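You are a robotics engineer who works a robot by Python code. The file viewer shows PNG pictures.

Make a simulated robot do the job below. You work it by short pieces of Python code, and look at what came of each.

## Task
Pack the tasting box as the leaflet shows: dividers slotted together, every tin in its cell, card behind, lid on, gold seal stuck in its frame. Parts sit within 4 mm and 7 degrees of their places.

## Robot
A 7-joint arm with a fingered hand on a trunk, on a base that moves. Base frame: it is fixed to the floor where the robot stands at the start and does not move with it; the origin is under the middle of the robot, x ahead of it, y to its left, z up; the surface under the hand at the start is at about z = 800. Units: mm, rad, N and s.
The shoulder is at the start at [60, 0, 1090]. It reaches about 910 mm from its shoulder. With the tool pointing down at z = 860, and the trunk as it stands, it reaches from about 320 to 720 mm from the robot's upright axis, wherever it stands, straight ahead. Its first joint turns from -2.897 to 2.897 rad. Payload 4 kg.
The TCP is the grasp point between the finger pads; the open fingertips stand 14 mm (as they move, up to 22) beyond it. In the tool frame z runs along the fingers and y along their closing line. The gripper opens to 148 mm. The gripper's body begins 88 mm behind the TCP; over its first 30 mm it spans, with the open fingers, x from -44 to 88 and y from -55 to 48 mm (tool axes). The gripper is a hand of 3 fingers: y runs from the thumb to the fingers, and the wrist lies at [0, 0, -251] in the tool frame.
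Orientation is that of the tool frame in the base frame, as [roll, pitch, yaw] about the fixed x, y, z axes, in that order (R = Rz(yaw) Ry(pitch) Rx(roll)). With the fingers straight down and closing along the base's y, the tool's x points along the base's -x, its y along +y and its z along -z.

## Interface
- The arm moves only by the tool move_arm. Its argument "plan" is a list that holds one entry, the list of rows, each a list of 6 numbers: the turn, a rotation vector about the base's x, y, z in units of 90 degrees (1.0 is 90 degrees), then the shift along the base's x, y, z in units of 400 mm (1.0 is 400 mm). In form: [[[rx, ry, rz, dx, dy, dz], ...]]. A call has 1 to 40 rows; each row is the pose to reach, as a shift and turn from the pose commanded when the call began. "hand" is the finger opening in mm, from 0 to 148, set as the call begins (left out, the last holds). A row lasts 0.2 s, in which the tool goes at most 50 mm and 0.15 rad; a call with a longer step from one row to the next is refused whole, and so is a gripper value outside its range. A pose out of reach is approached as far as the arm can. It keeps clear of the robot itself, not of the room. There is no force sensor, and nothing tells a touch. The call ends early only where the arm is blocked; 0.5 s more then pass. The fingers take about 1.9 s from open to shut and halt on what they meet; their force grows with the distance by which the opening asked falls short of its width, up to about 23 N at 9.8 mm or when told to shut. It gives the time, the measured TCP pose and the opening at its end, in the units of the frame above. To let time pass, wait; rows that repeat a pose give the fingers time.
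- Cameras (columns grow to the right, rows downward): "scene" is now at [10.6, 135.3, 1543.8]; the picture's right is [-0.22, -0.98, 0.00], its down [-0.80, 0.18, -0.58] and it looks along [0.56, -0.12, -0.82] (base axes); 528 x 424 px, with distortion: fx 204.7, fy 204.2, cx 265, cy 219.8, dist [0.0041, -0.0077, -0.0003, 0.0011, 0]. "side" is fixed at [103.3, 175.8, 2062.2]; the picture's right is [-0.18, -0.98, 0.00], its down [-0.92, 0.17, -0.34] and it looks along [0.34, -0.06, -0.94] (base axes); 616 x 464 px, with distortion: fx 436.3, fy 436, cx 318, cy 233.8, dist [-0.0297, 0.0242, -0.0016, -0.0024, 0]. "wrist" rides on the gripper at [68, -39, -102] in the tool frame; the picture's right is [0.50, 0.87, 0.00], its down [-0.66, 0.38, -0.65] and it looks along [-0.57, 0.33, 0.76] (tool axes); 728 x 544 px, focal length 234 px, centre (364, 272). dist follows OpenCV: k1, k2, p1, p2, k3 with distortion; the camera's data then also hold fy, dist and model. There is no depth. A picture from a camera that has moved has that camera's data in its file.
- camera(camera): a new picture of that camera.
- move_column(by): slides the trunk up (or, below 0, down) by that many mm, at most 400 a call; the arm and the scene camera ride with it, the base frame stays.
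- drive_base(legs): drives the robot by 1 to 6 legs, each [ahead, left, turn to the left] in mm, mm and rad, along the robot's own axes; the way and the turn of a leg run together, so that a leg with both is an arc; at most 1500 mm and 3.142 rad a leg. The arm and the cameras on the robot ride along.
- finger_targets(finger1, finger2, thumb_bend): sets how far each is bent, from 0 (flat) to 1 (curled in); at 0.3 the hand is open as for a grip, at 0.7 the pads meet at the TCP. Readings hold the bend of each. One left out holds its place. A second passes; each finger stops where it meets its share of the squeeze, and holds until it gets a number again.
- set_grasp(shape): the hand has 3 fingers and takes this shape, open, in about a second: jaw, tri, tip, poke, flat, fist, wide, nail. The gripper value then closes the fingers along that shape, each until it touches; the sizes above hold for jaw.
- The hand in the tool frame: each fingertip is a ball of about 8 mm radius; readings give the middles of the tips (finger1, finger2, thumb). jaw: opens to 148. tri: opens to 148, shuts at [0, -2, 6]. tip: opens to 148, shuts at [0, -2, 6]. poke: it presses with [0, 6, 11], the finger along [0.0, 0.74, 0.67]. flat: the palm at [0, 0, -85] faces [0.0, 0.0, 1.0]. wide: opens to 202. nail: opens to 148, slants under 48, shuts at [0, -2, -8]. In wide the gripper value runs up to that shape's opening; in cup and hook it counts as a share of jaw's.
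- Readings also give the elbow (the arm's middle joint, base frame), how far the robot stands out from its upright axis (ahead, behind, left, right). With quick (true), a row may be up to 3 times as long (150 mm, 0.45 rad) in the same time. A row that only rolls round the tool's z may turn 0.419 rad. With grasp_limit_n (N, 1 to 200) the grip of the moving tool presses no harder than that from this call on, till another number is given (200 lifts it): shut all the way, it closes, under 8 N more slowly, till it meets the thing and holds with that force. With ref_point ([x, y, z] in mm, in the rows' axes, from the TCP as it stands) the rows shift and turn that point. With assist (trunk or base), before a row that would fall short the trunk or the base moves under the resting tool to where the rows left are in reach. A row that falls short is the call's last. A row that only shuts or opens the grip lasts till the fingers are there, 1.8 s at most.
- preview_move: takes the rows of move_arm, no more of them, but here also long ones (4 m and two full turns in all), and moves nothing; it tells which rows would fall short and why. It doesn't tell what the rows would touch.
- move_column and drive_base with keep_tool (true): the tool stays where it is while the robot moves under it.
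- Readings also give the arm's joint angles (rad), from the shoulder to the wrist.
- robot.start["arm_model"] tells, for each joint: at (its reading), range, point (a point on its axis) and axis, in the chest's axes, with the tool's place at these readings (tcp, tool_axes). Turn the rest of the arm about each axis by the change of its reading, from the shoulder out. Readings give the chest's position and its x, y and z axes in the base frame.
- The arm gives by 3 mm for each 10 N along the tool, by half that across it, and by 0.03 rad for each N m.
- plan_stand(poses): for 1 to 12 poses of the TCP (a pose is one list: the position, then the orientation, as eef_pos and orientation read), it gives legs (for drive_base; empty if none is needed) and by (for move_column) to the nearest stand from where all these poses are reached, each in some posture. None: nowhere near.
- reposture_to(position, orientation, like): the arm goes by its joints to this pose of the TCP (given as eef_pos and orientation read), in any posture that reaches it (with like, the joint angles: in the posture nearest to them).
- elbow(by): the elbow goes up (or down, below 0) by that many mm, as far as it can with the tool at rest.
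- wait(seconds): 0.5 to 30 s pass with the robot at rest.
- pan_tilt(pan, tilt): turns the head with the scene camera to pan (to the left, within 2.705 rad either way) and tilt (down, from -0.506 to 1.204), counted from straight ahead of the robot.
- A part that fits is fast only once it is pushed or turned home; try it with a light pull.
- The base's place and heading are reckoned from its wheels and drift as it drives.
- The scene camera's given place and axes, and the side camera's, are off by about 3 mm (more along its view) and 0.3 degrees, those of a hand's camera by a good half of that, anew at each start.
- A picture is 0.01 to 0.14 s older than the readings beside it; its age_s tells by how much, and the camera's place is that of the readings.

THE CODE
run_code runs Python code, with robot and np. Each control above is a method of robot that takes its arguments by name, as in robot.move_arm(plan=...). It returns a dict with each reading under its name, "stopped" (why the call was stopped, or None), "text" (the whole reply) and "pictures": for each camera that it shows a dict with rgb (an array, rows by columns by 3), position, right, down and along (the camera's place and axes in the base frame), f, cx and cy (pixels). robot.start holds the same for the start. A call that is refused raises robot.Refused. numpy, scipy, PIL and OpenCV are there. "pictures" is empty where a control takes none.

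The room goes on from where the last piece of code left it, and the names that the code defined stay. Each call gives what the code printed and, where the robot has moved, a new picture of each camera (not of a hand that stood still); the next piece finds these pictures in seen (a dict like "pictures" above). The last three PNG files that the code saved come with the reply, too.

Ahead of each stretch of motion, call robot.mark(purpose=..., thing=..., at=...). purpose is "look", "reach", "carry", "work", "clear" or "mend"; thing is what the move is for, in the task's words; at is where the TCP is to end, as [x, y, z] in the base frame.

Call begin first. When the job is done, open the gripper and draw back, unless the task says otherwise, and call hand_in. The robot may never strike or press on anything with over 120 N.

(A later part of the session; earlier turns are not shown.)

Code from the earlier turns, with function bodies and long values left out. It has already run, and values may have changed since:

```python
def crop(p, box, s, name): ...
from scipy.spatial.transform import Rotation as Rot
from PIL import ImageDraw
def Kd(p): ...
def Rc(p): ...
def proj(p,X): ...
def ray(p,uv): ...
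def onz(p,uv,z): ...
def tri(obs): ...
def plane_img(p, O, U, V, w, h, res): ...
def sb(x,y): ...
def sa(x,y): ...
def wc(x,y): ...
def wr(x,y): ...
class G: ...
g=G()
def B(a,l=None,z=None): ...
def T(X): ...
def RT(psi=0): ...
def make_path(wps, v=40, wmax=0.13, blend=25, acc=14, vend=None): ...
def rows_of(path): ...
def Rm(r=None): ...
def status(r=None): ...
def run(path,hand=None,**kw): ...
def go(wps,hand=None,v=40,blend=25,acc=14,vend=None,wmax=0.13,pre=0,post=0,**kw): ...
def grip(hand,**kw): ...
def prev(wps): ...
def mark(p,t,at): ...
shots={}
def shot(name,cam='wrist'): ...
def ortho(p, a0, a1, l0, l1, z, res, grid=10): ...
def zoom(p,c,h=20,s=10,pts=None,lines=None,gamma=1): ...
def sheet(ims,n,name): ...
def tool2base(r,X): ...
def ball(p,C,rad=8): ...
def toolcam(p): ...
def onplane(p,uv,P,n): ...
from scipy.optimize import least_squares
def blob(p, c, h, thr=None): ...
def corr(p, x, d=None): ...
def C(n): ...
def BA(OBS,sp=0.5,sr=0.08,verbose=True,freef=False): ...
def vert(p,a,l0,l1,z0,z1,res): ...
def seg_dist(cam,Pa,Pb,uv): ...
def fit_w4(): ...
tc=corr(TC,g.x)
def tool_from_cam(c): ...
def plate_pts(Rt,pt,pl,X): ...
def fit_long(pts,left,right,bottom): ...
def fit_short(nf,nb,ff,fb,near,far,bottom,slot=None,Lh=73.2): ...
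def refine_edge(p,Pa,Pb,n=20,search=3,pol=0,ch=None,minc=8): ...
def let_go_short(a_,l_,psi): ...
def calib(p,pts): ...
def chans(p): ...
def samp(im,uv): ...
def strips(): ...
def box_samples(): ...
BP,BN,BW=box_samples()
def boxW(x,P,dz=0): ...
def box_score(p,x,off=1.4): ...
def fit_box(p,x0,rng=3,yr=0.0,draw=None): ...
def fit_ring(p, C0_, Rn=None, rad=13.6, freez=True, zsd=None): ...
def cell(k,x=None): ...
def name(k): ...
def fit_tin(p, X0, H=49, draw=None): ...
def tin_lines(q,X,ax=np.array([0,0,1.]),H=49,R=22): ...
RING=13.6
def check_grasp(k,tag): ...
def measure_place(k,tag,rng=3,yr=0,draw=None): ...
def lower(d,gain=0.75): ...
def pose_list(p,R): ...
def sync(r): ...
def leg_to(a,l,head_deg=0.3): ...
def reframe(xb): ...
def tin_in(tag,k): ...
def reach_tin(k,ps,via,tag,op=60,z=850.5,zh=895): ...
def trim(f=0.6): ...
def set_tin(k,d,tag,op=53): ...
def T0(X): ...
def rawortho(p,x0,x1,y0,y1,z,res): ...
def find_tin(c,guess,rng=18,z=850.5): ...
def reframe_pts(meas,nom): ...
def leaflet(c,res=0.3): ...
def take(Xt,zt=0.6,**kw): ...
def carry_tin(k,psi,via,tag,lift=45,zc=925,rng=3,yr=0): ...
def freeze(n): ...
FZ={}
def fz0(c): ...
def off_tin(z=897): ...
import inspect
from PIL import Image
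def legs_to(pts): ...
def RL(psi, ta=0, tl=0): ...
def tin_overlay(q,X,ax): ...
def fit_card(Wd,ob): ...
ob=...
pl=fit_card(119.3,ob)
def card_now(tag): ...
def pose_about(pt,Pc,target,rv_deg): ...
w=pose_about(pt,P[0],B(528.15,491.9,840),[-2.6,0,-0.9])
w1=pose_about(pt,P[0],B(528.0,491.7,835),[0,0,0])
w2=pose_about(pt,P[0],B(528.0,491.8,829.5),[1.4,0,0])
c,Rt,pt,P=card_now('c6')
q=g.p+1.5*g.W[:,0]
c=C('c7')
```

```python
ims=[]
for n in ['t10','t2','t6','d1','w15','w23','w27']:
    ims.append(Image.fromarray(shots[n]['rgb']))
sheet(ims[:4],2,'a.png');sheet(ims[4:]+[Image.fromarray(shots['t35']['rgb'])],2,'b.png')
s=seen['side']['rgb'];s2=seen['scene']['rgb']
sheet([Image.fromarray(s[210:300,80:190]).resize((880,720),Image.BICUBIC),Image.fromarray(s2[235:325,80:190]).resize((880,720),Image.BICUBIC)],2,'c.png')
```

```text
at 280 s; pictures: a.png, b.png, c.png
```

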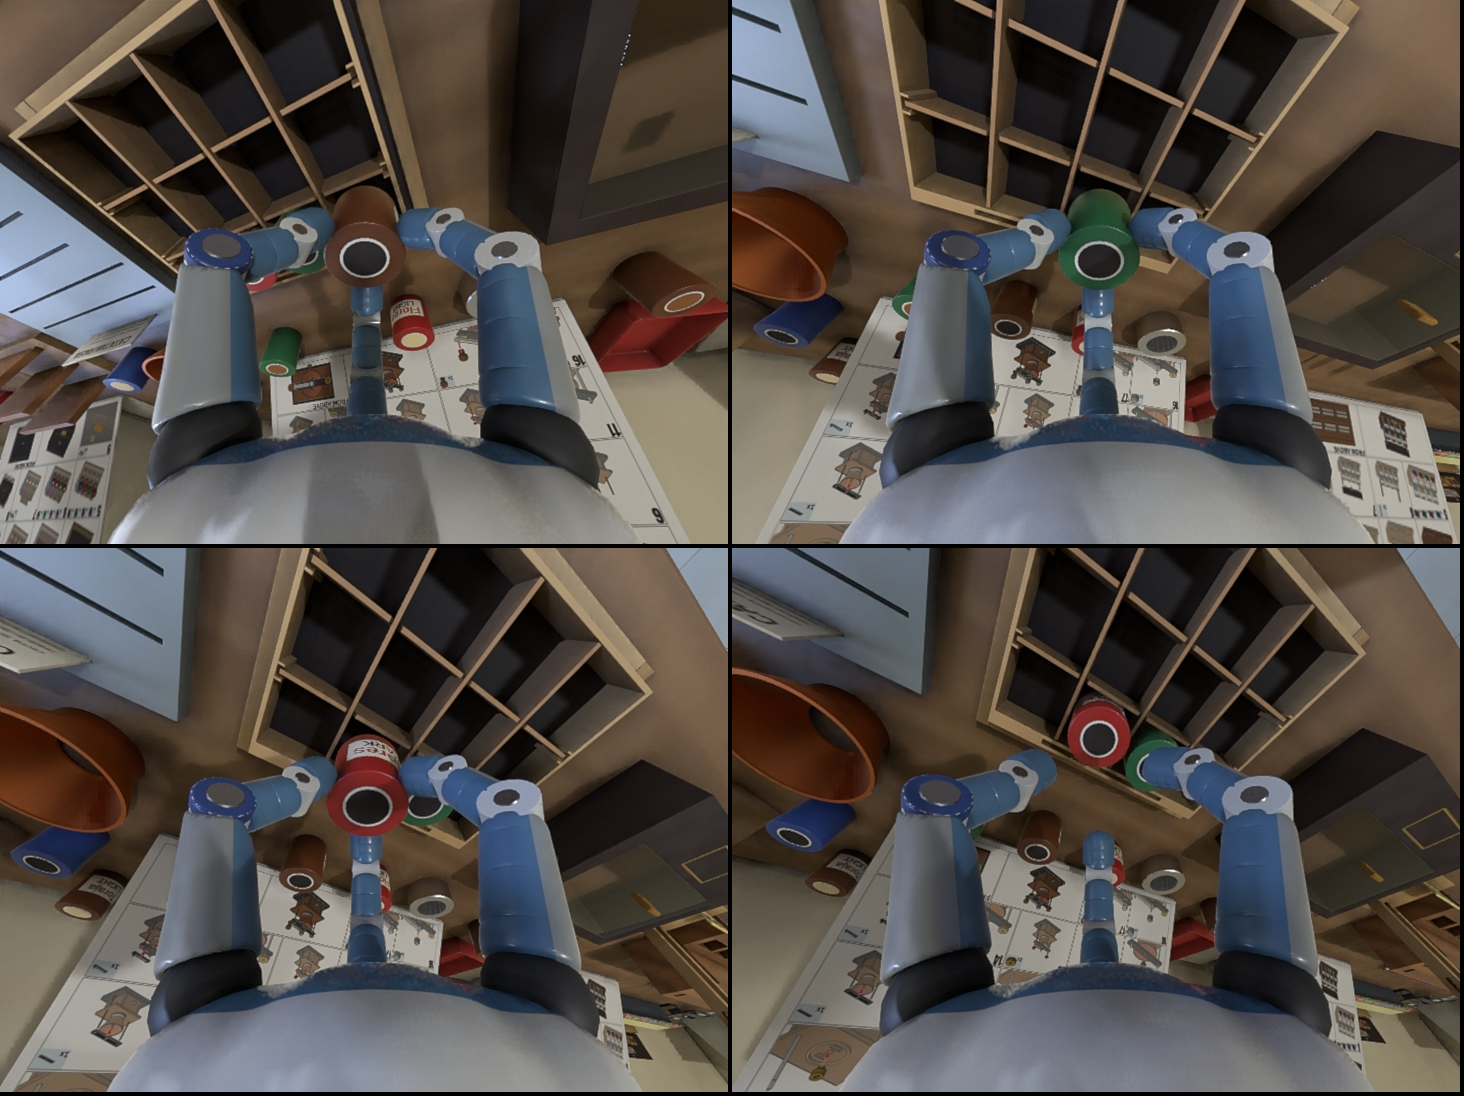

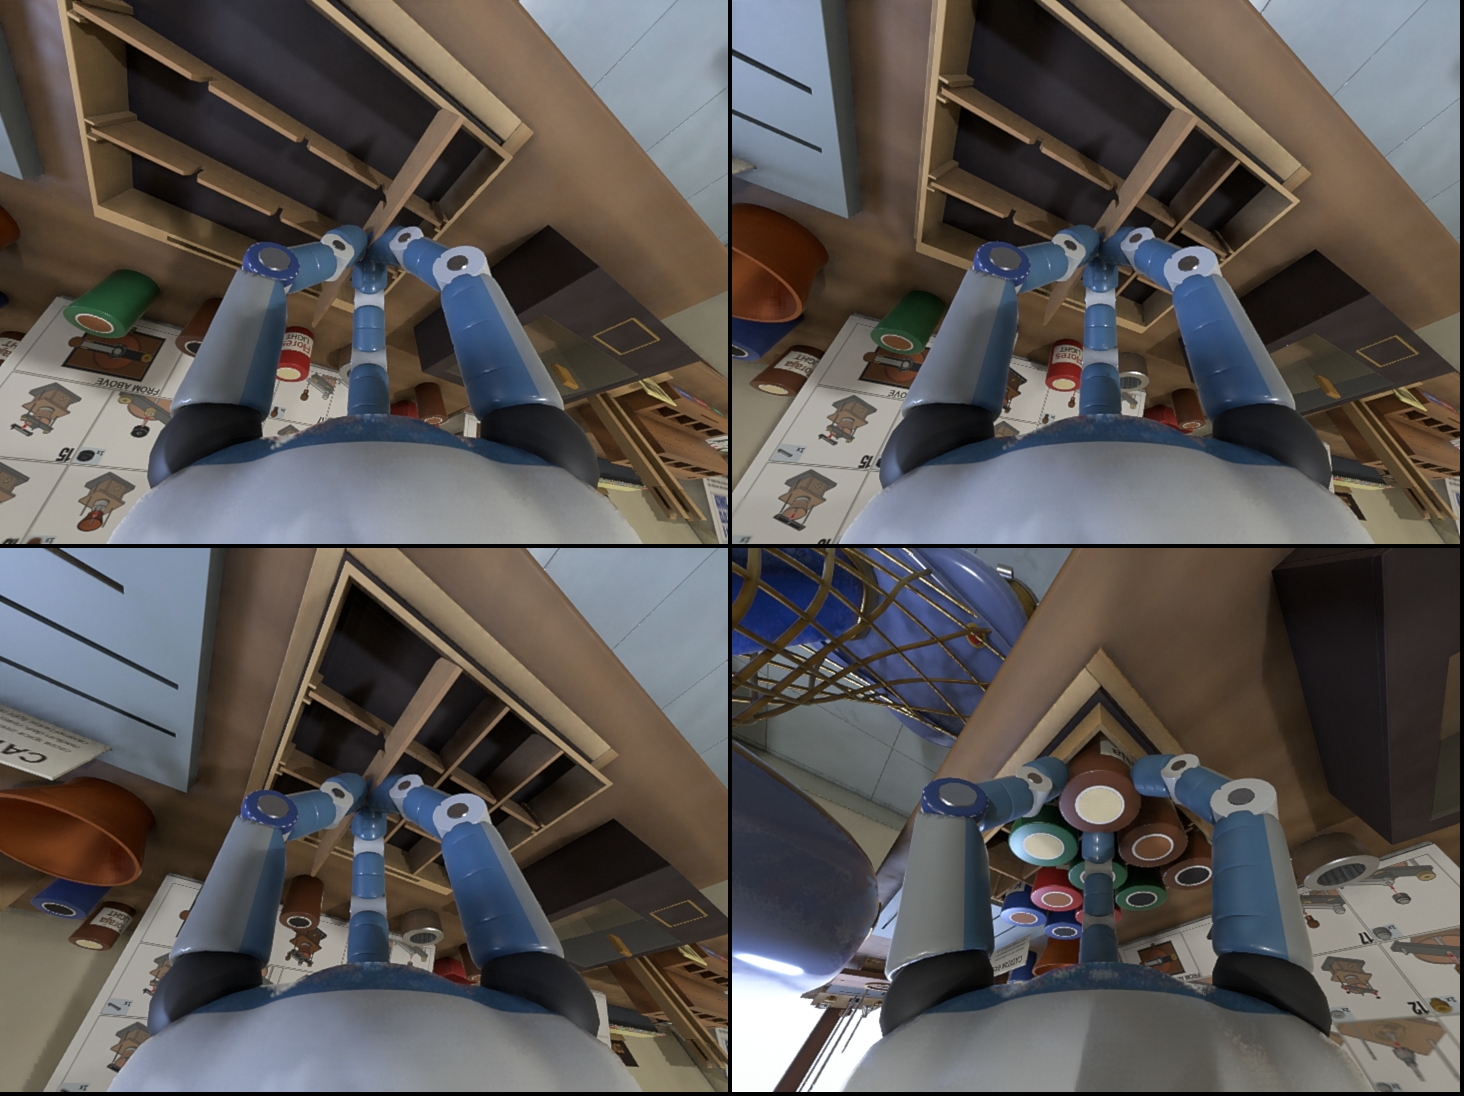

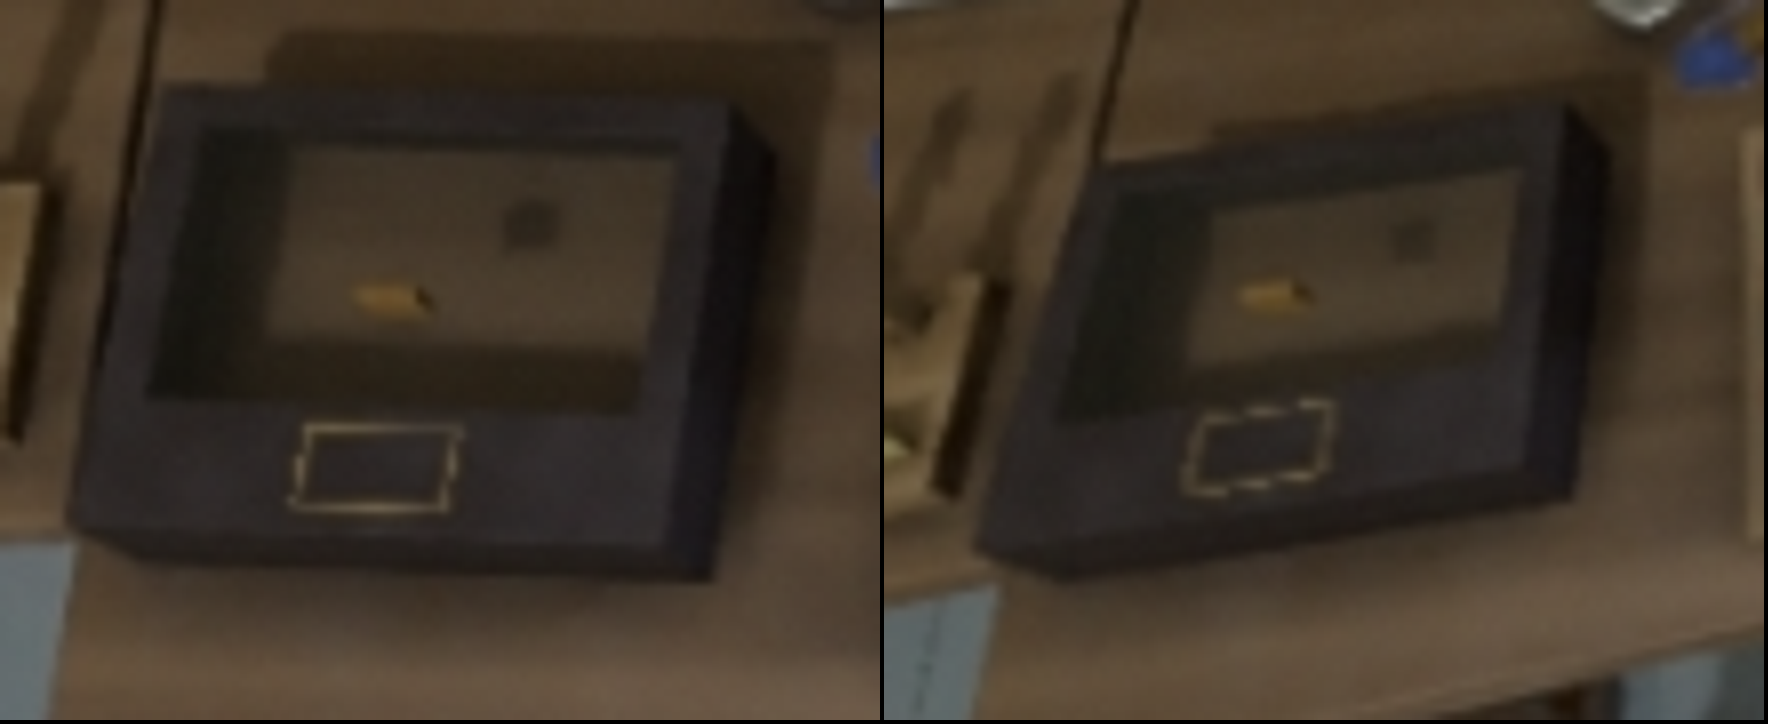

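```python
for n in ['t34','t35']: freeze(n)
ims=[]
for n,cc in (('t2',(684,310)),('t6',(645,354)),('w15',(565,375)),('w23',(569,386)),('w27',(618,397))):
    ims.append(zoom(FZ[n],cc,28,9,gamma=0.7))
ims.append(zoom(FZ['side'],(129,247),14,18,gamma=0.7))
sheet(ims,3,'a.png')
ims=[]
for n,cc in (('t34',(590,130)),('t35',(620,150))):
    ims.append(zoom(FZ[n],cc,150,3,gamma=0.55))
sheet(ims,2,'b.png')
ims=[]
for n,cc in (('w15',(560,320)),('t2',(630,250))):
    ims.append(zoom(FZ[n],cc,150,3,gamma=0.55))
sheet(ims,2,'c.png')
```

```text
at 280 s; pictures: a.png, b.png, c.png
```

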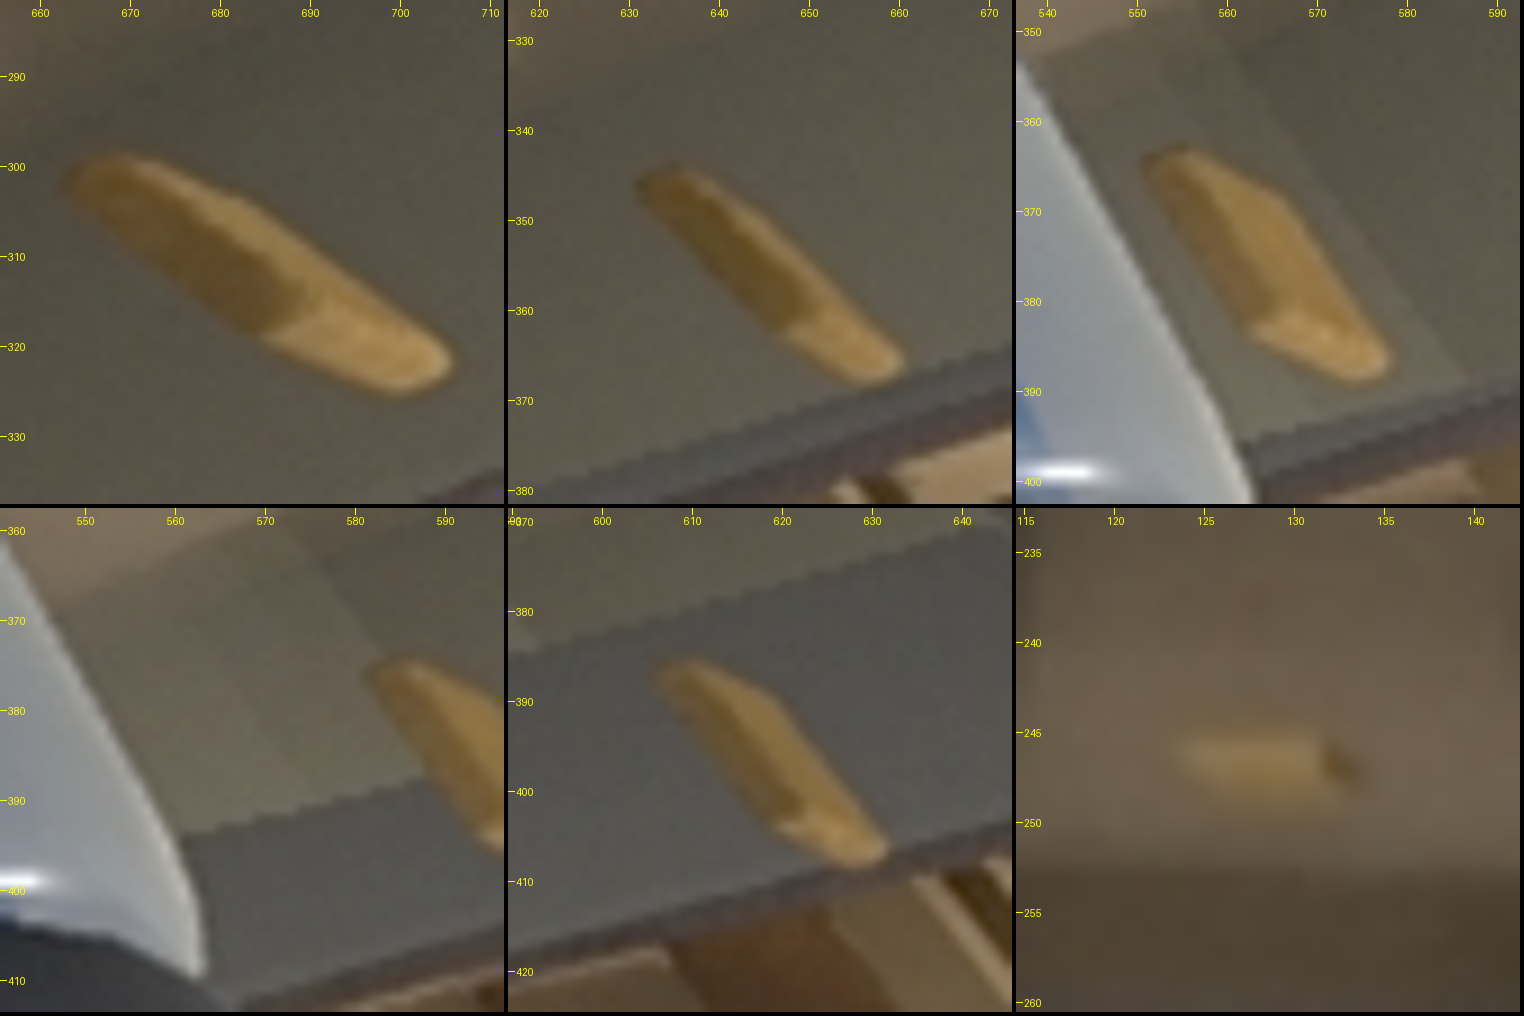

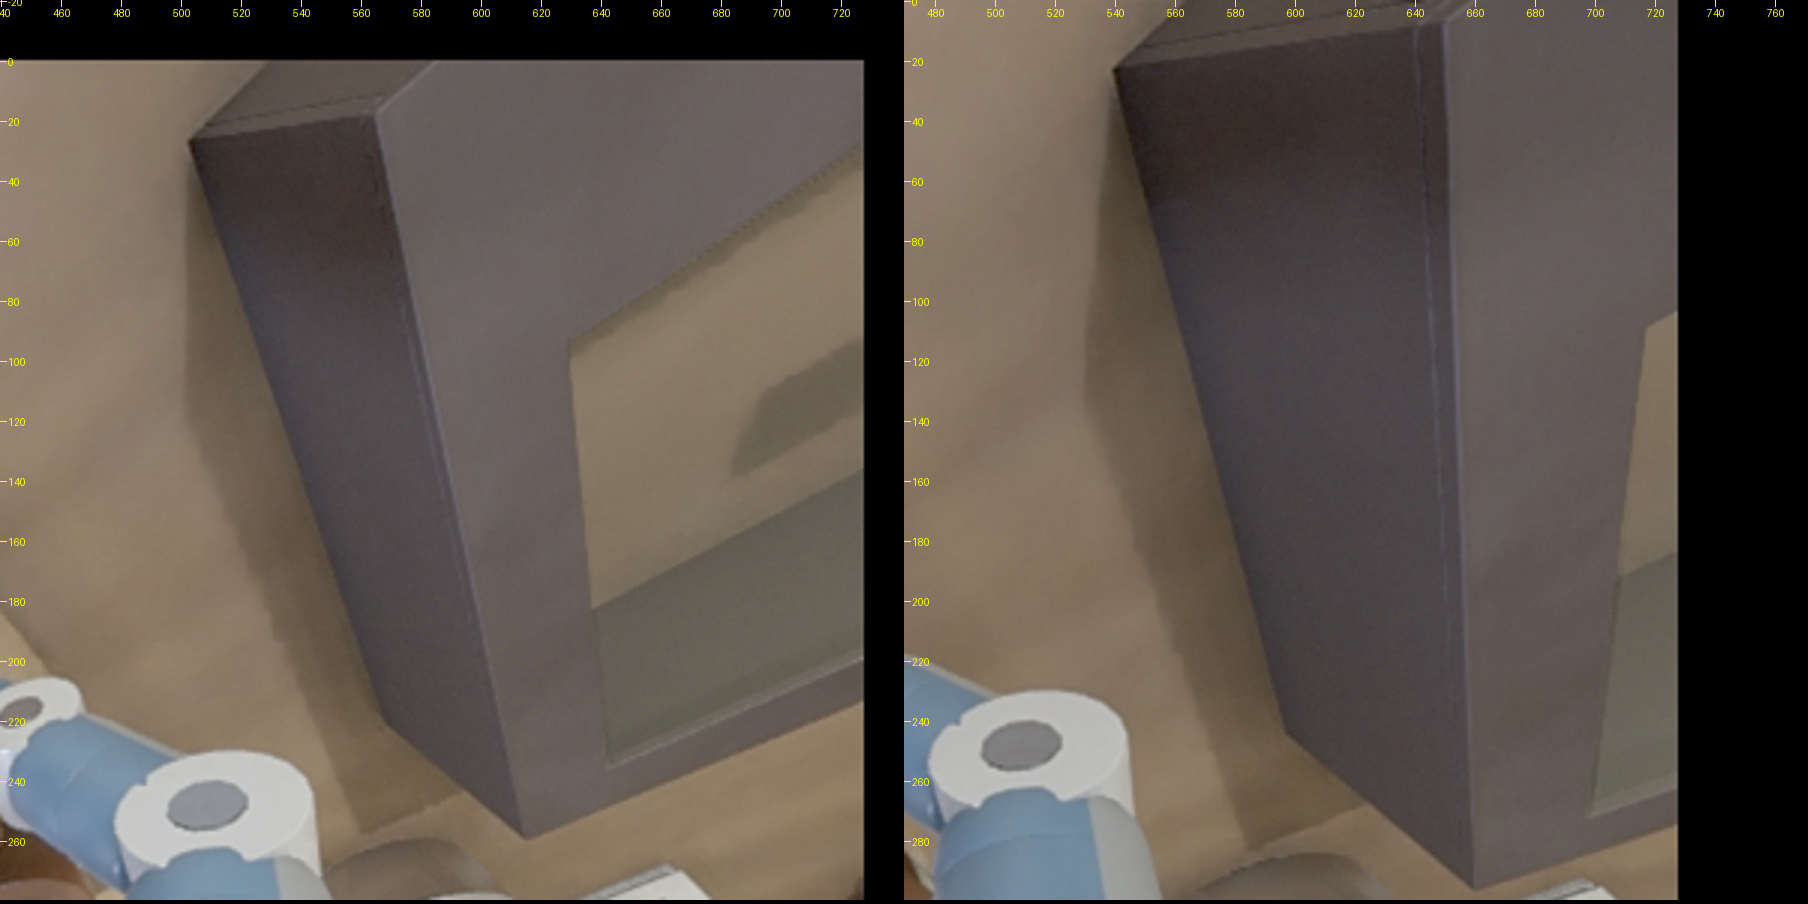

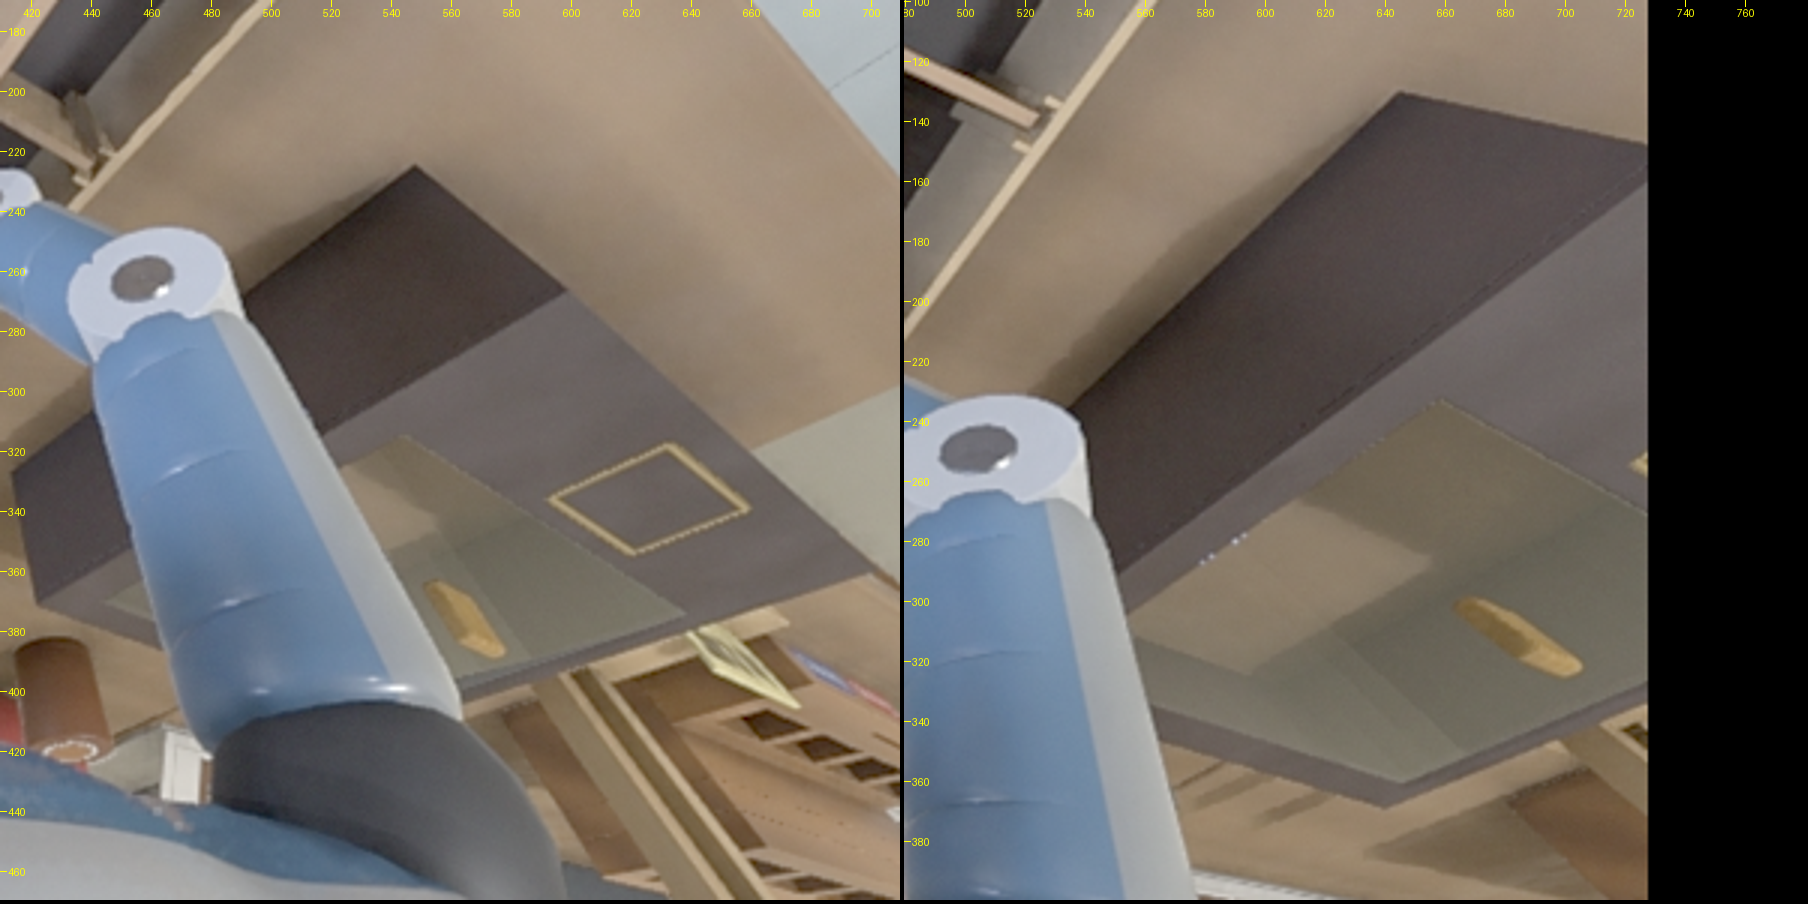

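```python
LN=['a','l','yaw','ha','hl','z0','z1','wf','wb','wl','ff','fb','fl','ta','tt','tl','zt']
def lid_local(x,nm):
    v=dict(zip(LN,x));kind,fb,rl=nm.split('.');s=1 if rl=='L' else -1;b=fb=='B'
    if kind=='bot': return [v['ha']*(1 if b else -1),s*v['hl'],v['z0']]
    if kind=='top': return [v['ha']*(1 if b else -1),s*v['hl'],v['z1']]
    if kind=='win': return [v['wb'] if b else v['wf'],s*v['wl'],v['z1']]
    if kind=='frm': return [v['fb'] if b else v['ff'],s*v['fl'],v['z1']]
    if kind=='tb': return [v['ta']+v['tt']*(1 if b else -1),s*v['tl'],v['z1']]
    if kind=='tt': return [v['ta']+v['tt']*(1 if b else -1),s*v['tl'],v['zt']]
def lid_T(x,nm):
    p_=np.array(lid_local(x,nm),float);return Rot.from_euler('z',x[2],degrees=True).apply(p_)+[x[0],x[1],0]
LO={'t34':{'bot.F.R':(502.5,26.5),'top.F.R':(565,17.5),'bot.B.R':(568,220.5),'top.B.R':(615,259.5),'win.F.R':(629,93.5),'win.B.R':(642,236)},
't35':{'bot.F.R':(539,22),'top.F.R':(649.5,7.5),'bot.B.R':(597,244),'top.B.R':(660,296),'win.F.R':(717,109),'win.B.R':(698,272)},
'w15':{'bot.F.R':(548,224.5),'top.F.R':(599,266.5),'top.F.L':(700,361),'bot.B.R':(413,327),'top.B.R':(421.5,370),'win.F.R':(544,314.5),'win.F.L':(639,374),'win.B.R':(445,370),'frm.F.R':(633,318),'frm.F.L':(659,339),'frm.B.L':(620.5,354),'frm.B.R':(593,336),
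 'tb.B.R':(550,364.5),'tb.F.R':(555,362.5),'tt.B.R':(562.5,383),'tt.F.R':(567,381),'tt.F.L':(578.5,386.5),'tt.B.L':(574,389)},
't2':{'bot.F.R':(645,130),'win.F.R':(659,233),'win.B.L':(647,360.5),'top.B.L':(640,369),'tb.B.R':(662,302),'tb.F.R':(669,298.5),'tt.B.R':(685,318.7),'tt.F.R':(690,315),'tt.F.L':(706.5,321.5),'tt.B.L':(699.5,325.5)}}
def f(z):
    x=z[:17];r=[]
    for i,(n,o) in enumerate(LO.items()):
        off=z[17+3*i:20+3*i]
        for nm,uv in o.items(): r+=list(proj(FZ[n],lid_T(x,nm)+off)[0]-uv)
        r+=list(off/1.5)
    return np.array(r)
x0=[478,728,-2.5,84,106,800,860,-35,70,90,-72,-42,27,0,3,12,882]+[0]*12
so=least_squares(f,x0,loss='soft_l1');LX=so.x[:17]
print(dict(zip(LN,np.round(LX,1))));print(np.round(so.x[17:],1),np.round(np.abs(so.fun).max(),1),np.round(np.sqrt(np.mean(so.fun**2)),2))
cov=np.linalg.inv(so.jac.T@so.jac)*0.25;print(np.round(np.sqrt(np.diag(cov))[:17],1))
```

```text
{'a': np.float64(477.8), 'l': np.float64(729.4), 'yaw': np.float64(-2.6), 'ha': np.float64(84.7), 'hl': np.float64(107.2), 'z0': np.float64(801.0), 'z1': np.float64(857.2), 'wf': np.float64(-37.7), 'wb': np.float64(69.5), 'wl': np.float64(90.5), 'ff': np.float64(-74.7), 'fb': np.float64(-45.1), 'fl': np.float64(27.0), 'ta': np.float64(-0.2), 'tt': np.float64(2.3), 'tl': np.float64(10.4), 'zt': np.float64(876.0)}
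[-1.2  0.   0.4 -0.2 -0.5  0.   1.2  0.4  0.4  0.2  0.  -0.9] 2.6 0.55
[0.8 1.4 0.  0.5 0.7 1.1 0.8 0.3 0.6 0.6 0.5 0.4 0.4 0.2 0.1 0.3 0.7]
at 280 s; pictures: none, as the robot has not moved
```

```python
tg=B(480.6,729.3,874.6)
go([(g.p+[0,0,20],g.R)],v=20,acc=10)
wp=[(B(522,480,905),RT(-0.5)),(B(480.6,729.3,908),RT(-2.6)),(tg,RT(-2.6))]
r=robot.preview_move(plan=[rows_of(make_path(wp))]);assert 'every row is in reach' in r['text'],r['text']
mark('reach','lid',tg)
go(wp,hand=27,v=42,blend=14,vend=3.5)
shot('l1');c=C('l1');Rt,pt=tool_from_cam(c);print('tool',T(pt))
ortho(c,380,580,610,850,857.2,0.2).save('a.png')
zoom(shots['l1'],(368,240),45,11,gamma=0.7).save('b.png')
```

```text
t 281.2 T [535.5 430.6 886. ] err [ 3.5 -0.3  2. ] rot err deg [-0.01 -0.62 -0.19] open 13.1 stop None
  tips [[11.0, 6.4, 4.9], [-11.7, 6.4, 6.1], [0.2, -14.2, 5.0]] q [-0.634, 0.51, -0.047, 1.958, 0.0, 0.681, 0.607] chest [157.8, 176.2, 1089.5]
t 285.0 T [482.  729.9 875.8] err [1.4 0.6 1.2] rot err deg [-0.01 -0.15 -0.17] open 27.9 stop None
  tips [[18.2, 10.8, 5.8], [-19.5, 10.9, 6.2], [0.6, -21.4, 4.8]] q [-1.059, 1.018, -0.009, 1.011, 0.003, 1.114, 1.105] chest [157.9, 176.2, 1089.5]
tool [479.5 729.7 874.4]
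at 285 s; pictures: scene, wrist, side, a.png, b.png
```

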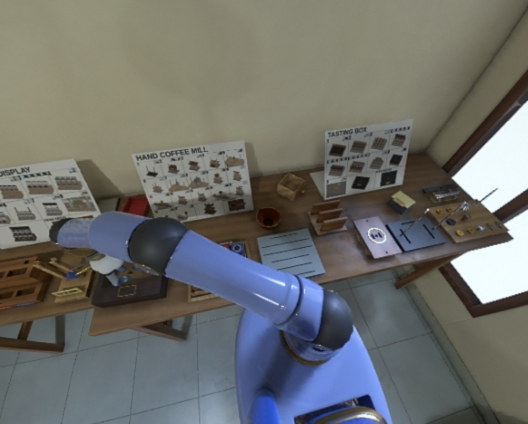

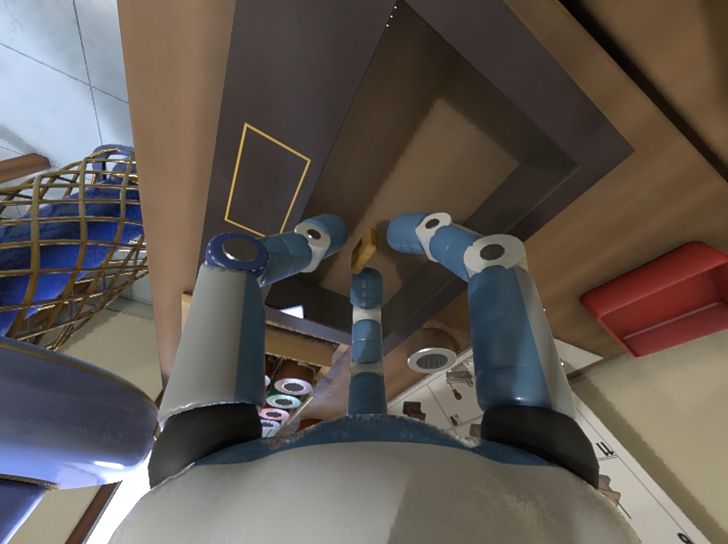

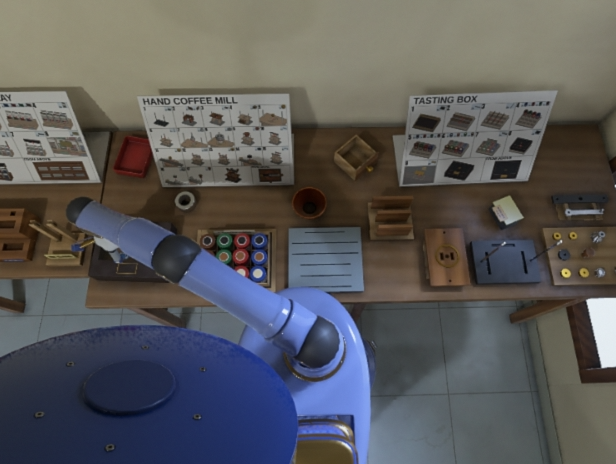

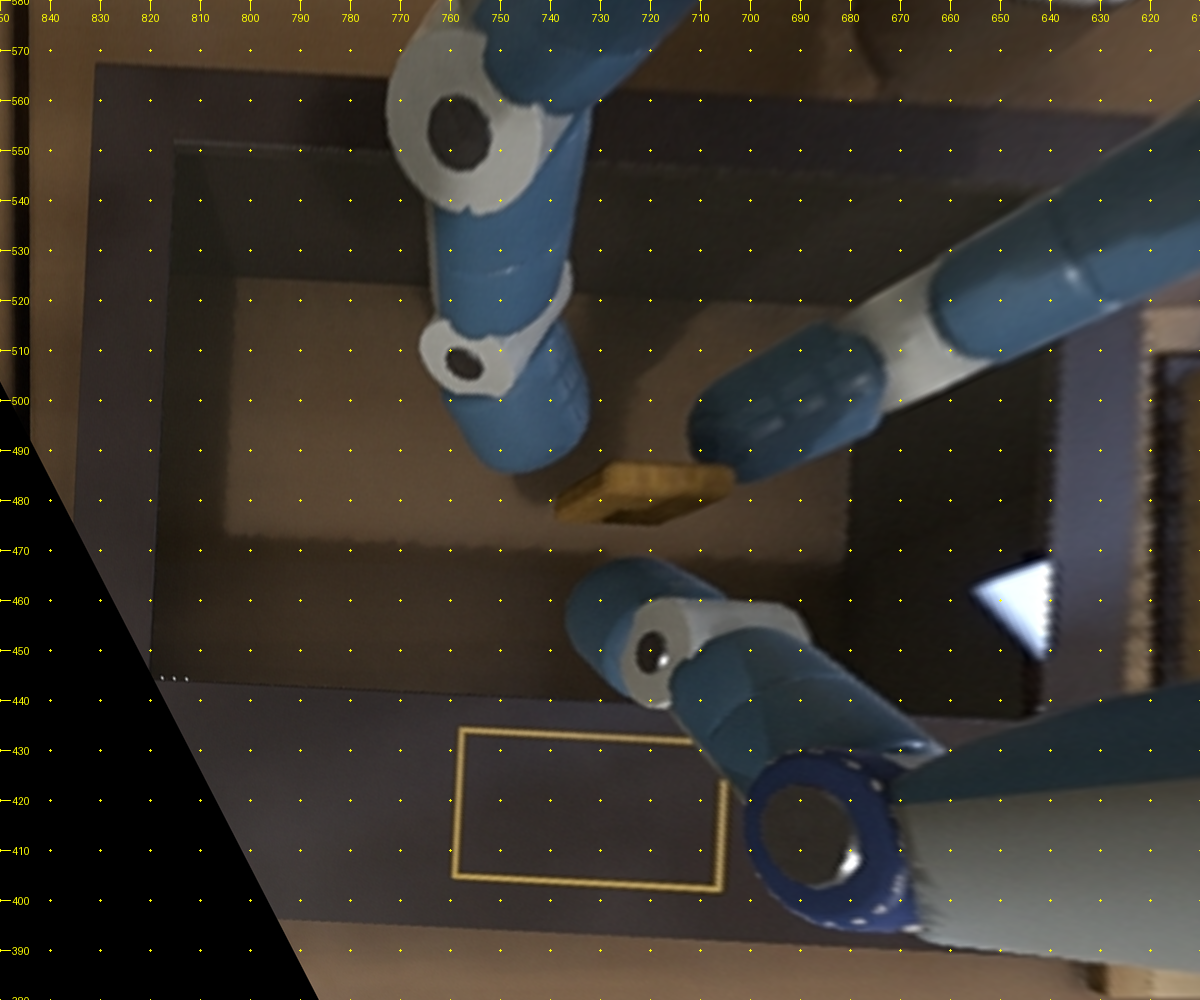

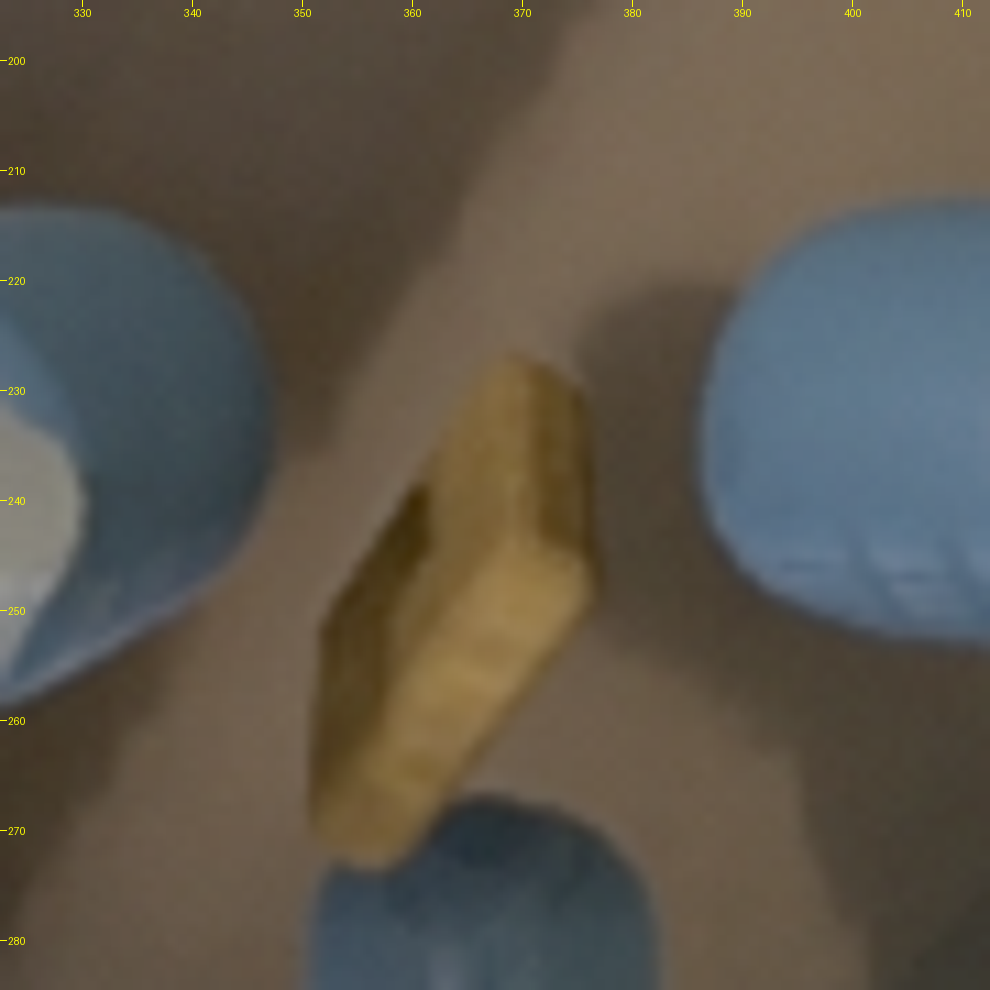

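```python
print(np.unique(np.round(np.c_[(BP*BN).sum(1),BN,BW],2),axis=0))
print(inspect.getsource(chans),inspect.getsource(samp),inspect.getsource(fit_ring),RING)
# lid model: lines on the top face; (normal axis, offset, from, to, kind)
LM=dict(ha=84.55,hl=106.0,wf=-37.3,wb=68.8,wl=89.2,ff=-74.2,fb=-45.0,fl=26.65)
def lid_lines(M):
    return [('ha',0,1,-M['hl'],M['hl'],'e'),('ha',0,-1,-M['hl'],M['hl'],'e'),('hl',1,1,-M['ha'],M['ha'],'e'),('hl',1,-1,-M['ha'],M['ha'],'e'),
     ('wb',0,1,-M['wl'],M['wl'],'w'),('wf',0,1,-M['wl'],M['wl'],'w'),('wl',1,1,M['wf'],M['wb'],'w'),('wl',1,-1,M['wf'],M['wb'],'w'),
     ('fb',0,1,-M['fl'],M['fl'],'r'),('ff',0,1,-M['fl'],M['fl'],'r'),('fl',1,1,M['ff'],M['fb'],'r'),('fl',1,-1,M['ff'],M['fb'],'r')]
def lid_obs(p,R,t,M,srch):
    im=chans(p);obs=[]
    s_=np.arange(-srch-.8,srch+.81,0.1)
    for key,ax_,sg,u0,u1,kind in lid_lines(M):
        for u in np.arange(u0+2.5,u1-2.4,3.0):
            Q=np.zeros((len(s_),3));Q[:,ax_]=sg*M[key]+s_;Q[:,1-ax_]=u
            uv=proj(p,R.apply(Q)+t)
            if not np.isfinite(uv).all() or uv[:,0].min()<2 or uv[:,0].max()>725 or uv[:,1].min()<2 or uv[:,1].max()>541: continue
            pr=0
            for du in (-1,0,1):
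                Q2=Q.copy();Q2[:,1-ax_]+=du;pr=pr+samp(im,np.nan_to_num(proj(p,R.apply(Q2)+t)))/3
            if (pr[:,2]>pr[:,0]*1.25+6).any() or (kind!='r' and (pr.min(1)>110).any()): continue
            if kind=='r':
                v=pr[:,0]-pr[:,2];w_=np.clip(v-0.5*(v.max()+np.median(v)),0,None)
                if v.max()<35 or w_[0]>0 or w_[-1]>0: continue
                i=(w_*np.arange(len(v))).sum()/w_.sum()
            else:
                v=pr[:,0]-pr[:,2] if kind=='e' else pr[:,1]-pr[:,2]
                gr=np.linalg.norm(pr[12:]-pr[:-12],axis=1)+2*np.abs(v[12:]-v[:-12]);i=gr.argmax()
                if gr[i]<9 or i==0 or i==len(gr)-1: continue
                w_=np.clip(gr-0.7*gr[i],0,None);i=(w_*np.arange(len(gr))).sum()/w_.sum()+6
            obs.append((key,ax_,sg,np.array([np.interp(i,np.arange(len(s_)),uv[:,j]) for j in (0,1)])))
    return obs
def fit_lid(p,R0,t0,free=(),lock=None,srch=(3,1.5,1.0),draw=None):
    M=dict(LM);R,t=R0,np.array(t0,float)
    for sr in srch:
        obs=lid_obs(p,R,t,M,sr);V=ray(p,np.array([o[3] for o in obs]));axs=np.array([o[1] for o in obs]);sg=np.array([o[2] for o in obs])
        def f(z):
            R_=R*Rot.from_rotvec(np.radians(z[3:6]));t_=t+R.apply(z[:3]);M_=dict(M)
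            for j,k_ in enumerate(free): M_[k_]=M[k_]+z[6+j]
            o_=R_.inv().apply(p['position']-t_);v=R_.inv().apply(V);X=o_+v*(-o_[2]/v[:,2])[:,None]
            r=X[np.arange(len(X)),axs]-sg*np.array([M_[o[0]] for o in obs])
            return np.r_[r,[z[j]*100 for j in (lock or [])]]
        so=least_squares(f,np.zeros(6+len(free)),loss='cauchy',f_scale=0.25);z=so.x
        t=t+R.apply(z[:3]);R=R*Rot.from_rotvec(np.radians(z[3:6]))
        for j,k_ in enumerate(free): M[k_]+=z[6+j]
    cnt={}
    for o,r in zip(obs,so.fun):
        if abs(r)<0.5: cnt.setdefault(o[0]+'+-'[o[2]<0],[]).append(r)
    print({k_:(len(v),round(float(np.mean(v)),2)) for k_,v in cnt.items()},len(obs))
    if draw:
        I=Image.fromarray((255*(p['rgb']/255.)**0.7).astype(np.uint8)).resize((1456,1088),Image.BICUBIC);d_=ImageDraw.Draw(I)
        for o,r in zip(obs,so.fun):
            u,v=o[3];d_.ellipse([2*u-1,2*v-1,2*u+2,2*v+2],fill=(0,255,0) if abs(r)<0.5 else (255,0,0))
        I.save(draw)
    return R,t,M
R0=Rot.from_matrix(g.W)*Rot.from_euler('z',-2.75,degrees=True)
Rl,tl_,M=fit_lid(c,R0,B(477.7,729.2,857.2),free=('ha','hl','wf','wb','wl','ff','fb','fl'),lock=[2,3,4],draw='a.png')
print(T(tl_),np.round((Rot.from_matrix(g.W).inv()*Rl).as_rotvec(degrees=True),2),{k_:round(float(v),2) for k_,v in M.items()})
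Rl2,tl2,M2=fit_lid(c,R0,B(477.7,729.2,857.2),free=('ha','hl','wf','wb','wl','ff','fb','fl'),lock=[2])
print(T(tl2),np.round((Rot.from_matrix(g.W).inv()*Rl2).as_rotvec(degrees=True),2),{k_:round(float(v),2) for k_,v in M2.items()})
```

```text
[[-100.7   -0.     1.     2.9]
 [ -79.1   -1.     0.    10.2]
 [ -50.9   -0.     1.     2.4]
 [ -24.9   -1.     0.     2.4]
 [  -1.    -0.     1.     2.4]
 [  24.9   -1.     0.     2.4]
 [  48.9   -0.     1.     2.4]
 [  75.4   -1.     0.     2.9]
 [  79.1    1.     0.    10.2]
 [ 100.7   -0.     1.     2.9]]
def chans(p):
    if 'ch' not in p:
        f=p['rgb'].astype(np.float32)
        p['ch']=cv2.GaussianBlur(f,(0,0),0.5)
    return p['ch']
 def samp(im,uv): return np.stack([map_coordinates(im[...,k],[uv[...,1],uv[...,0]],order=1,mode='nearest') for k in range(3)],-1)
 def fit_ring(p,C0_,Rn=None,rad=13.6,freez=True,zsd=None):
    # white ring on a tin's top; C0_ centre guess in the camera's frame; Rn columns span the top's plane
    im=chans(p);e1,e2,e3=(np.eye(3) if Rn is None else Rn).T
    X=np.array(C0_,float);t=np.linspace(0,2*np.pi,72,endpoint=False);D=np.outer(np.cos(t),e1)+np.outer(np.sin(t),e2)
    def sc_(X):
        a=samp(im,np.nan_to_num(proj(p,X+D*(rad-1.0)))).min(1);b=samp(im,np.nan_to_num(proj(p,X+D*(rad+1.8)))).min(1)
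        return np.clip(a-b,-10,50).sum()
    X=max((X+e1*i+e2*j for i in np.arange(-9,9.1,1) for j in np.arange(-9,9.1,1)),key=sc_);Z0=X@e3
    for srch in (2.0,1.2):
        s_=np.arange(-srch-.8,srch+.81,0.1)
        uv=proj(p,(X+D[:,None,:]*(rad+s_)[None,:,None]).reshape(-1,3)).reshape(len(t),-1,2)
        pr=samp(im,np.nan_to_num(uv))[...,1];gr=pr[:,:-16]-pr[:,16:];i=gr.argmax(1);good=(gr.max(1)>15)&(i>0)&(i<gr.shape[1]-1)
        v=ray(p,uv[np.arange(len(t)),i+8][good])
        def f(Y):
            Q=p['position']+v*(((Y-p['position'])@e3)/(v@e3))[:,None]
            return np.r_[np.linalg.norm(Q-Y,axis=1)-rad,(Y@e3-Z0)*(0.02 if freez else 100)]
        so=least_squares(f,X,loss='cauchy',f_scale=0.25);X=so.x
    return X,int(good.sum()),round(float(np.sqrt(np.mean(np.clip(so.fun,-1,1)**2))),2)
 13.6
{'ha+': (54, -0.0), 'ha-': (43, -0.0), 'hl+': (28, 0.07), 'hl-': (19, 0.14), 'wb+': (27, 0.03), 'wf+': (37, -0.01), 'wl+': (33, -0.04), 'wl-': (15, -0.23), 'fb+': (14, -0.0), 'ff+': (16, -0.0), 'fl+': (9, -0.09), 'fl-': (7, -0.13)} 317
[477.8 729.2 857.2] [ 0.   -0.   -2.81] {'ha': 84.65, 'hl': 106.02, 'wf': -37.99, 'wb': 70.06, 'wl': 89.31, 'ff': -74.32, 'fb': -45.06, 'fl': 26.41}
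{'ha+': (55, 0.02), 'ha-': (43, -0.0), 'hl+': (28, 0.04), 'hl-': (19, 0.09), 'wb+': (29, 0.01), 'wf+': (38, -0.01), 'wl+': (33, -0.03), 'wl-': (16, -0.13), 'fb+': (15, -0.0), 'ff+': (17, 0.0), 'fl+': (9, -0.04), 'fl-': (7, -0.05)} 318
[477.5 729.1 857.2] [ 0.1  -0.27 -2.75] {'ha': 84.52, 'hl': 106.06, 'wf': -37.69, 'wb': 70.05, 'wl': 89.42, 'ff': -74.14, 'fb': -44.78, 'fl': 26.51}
at 285 s; pictures: a.png
```

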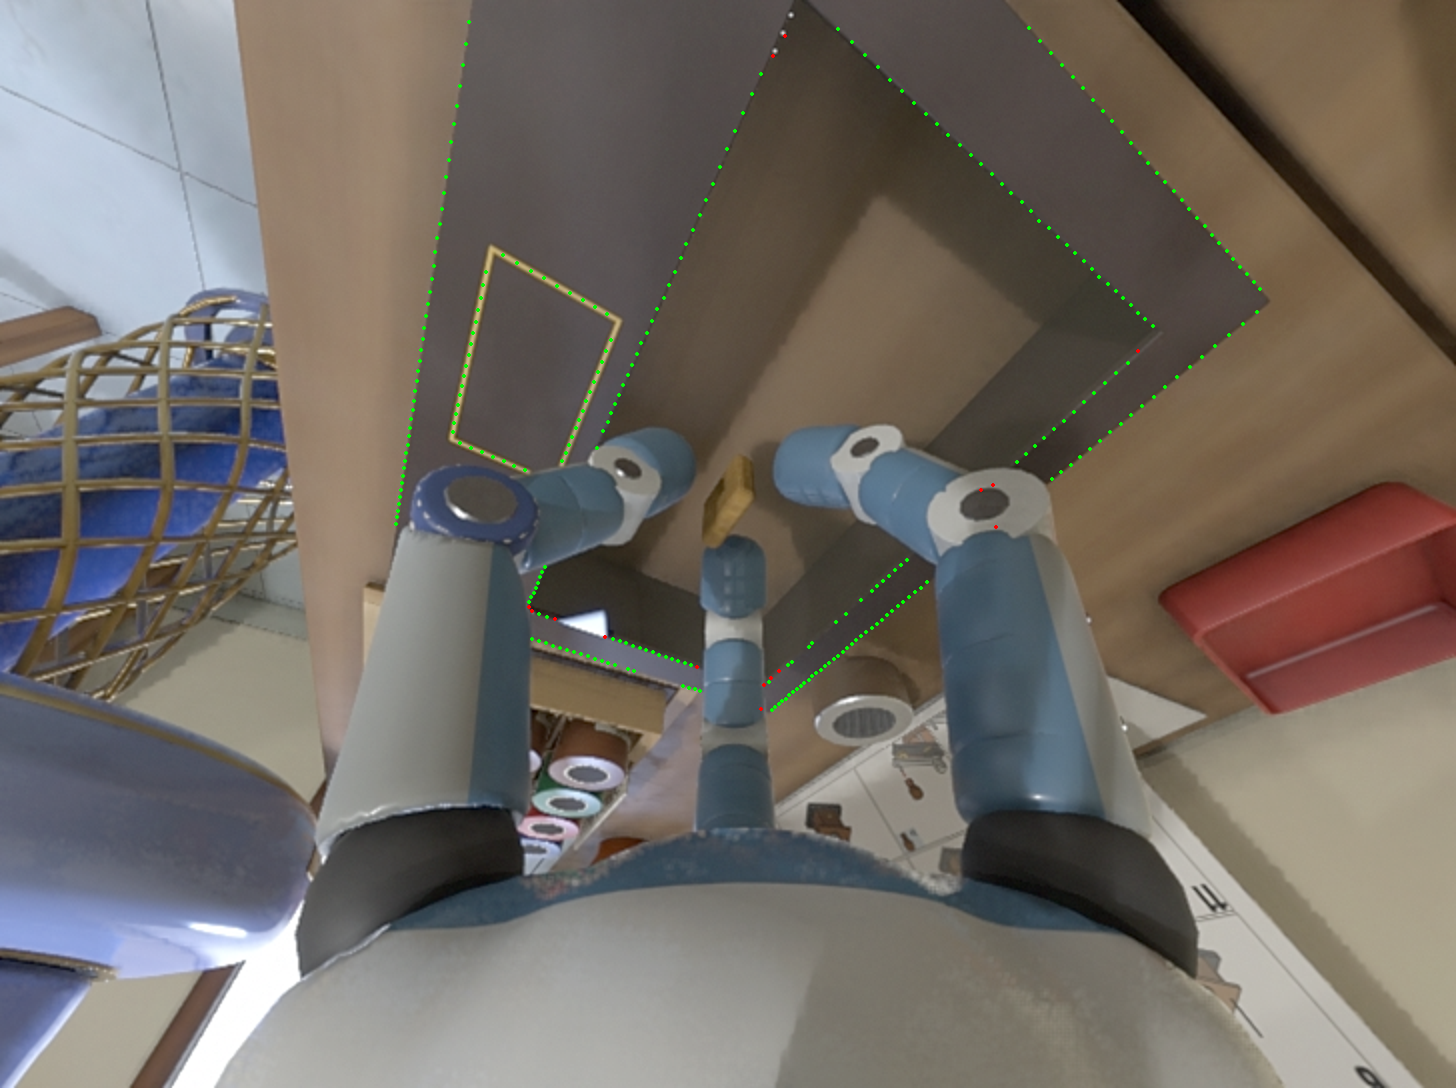

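```python
LM.update(M2);freeze('l1')
q=g.p+g.W@np.array([1.1,-0.5,0])
run([(q,g.R)]*3,hand=0,grasp_limit_n=200)
shot('l2')
def lid_in_tool(tag,R0,t0,draw=None,srch=(4,2,1.2,1.0)):
    q=dict(tc);q['rgb']=shots[tag]['rgb'];q.pop('ch',None)
    R,t,_=fit_lid(q,R0,t0,draw=draw,srch=srch)
    print('lid in tool',np.round(t,2),np.round((R*RL0.inv()).as_rotvec(degrees=True),2));return R,t
RL0=RT(0).inv()*Rot.from_matrix(g.W)
Rh,th=lid_in_tool('l2',Rt.inv()*Rl2,Rt.inv().apply(tl2-pt))
```

```text
t 286.0 T [482.6 728.6 874.9] err [ 0.9 -0.2  0.3] rot err deg [-0.01 -0.15 -0.17] open 8.4 stop None
  tips [[11.0, 6.4, 6.0], [-11.0, 6.5, 6.7], [-0.3, -12.9, 5.9]] q [-1.058, 1.021, -0.009, 1.005, 0.003, 1.115, 1.103] chest [157.8, 176.2, 1089.5]
{'ha+': (53, 0.03), 'ha-': (54, 0.0), 'hl+': (27, 0.05), 'hl-': (20, 0.13), 'wb+': (26, -0.05), 'wf+': (34, -0.09), 'wl+': (33, -0.01), 'wl-': (12, -0.13), 'fb+': (17, 0.05), 'ff+': (17, 0.04), 'fl+': (9, -0.06), 'fl-': (9, -0.07)} 323
lid in tool [-0.37 -4.03 17.2 ] [-0.06  0.13 -0.19]
at 286 s; pictures: scene, wrist, side
```

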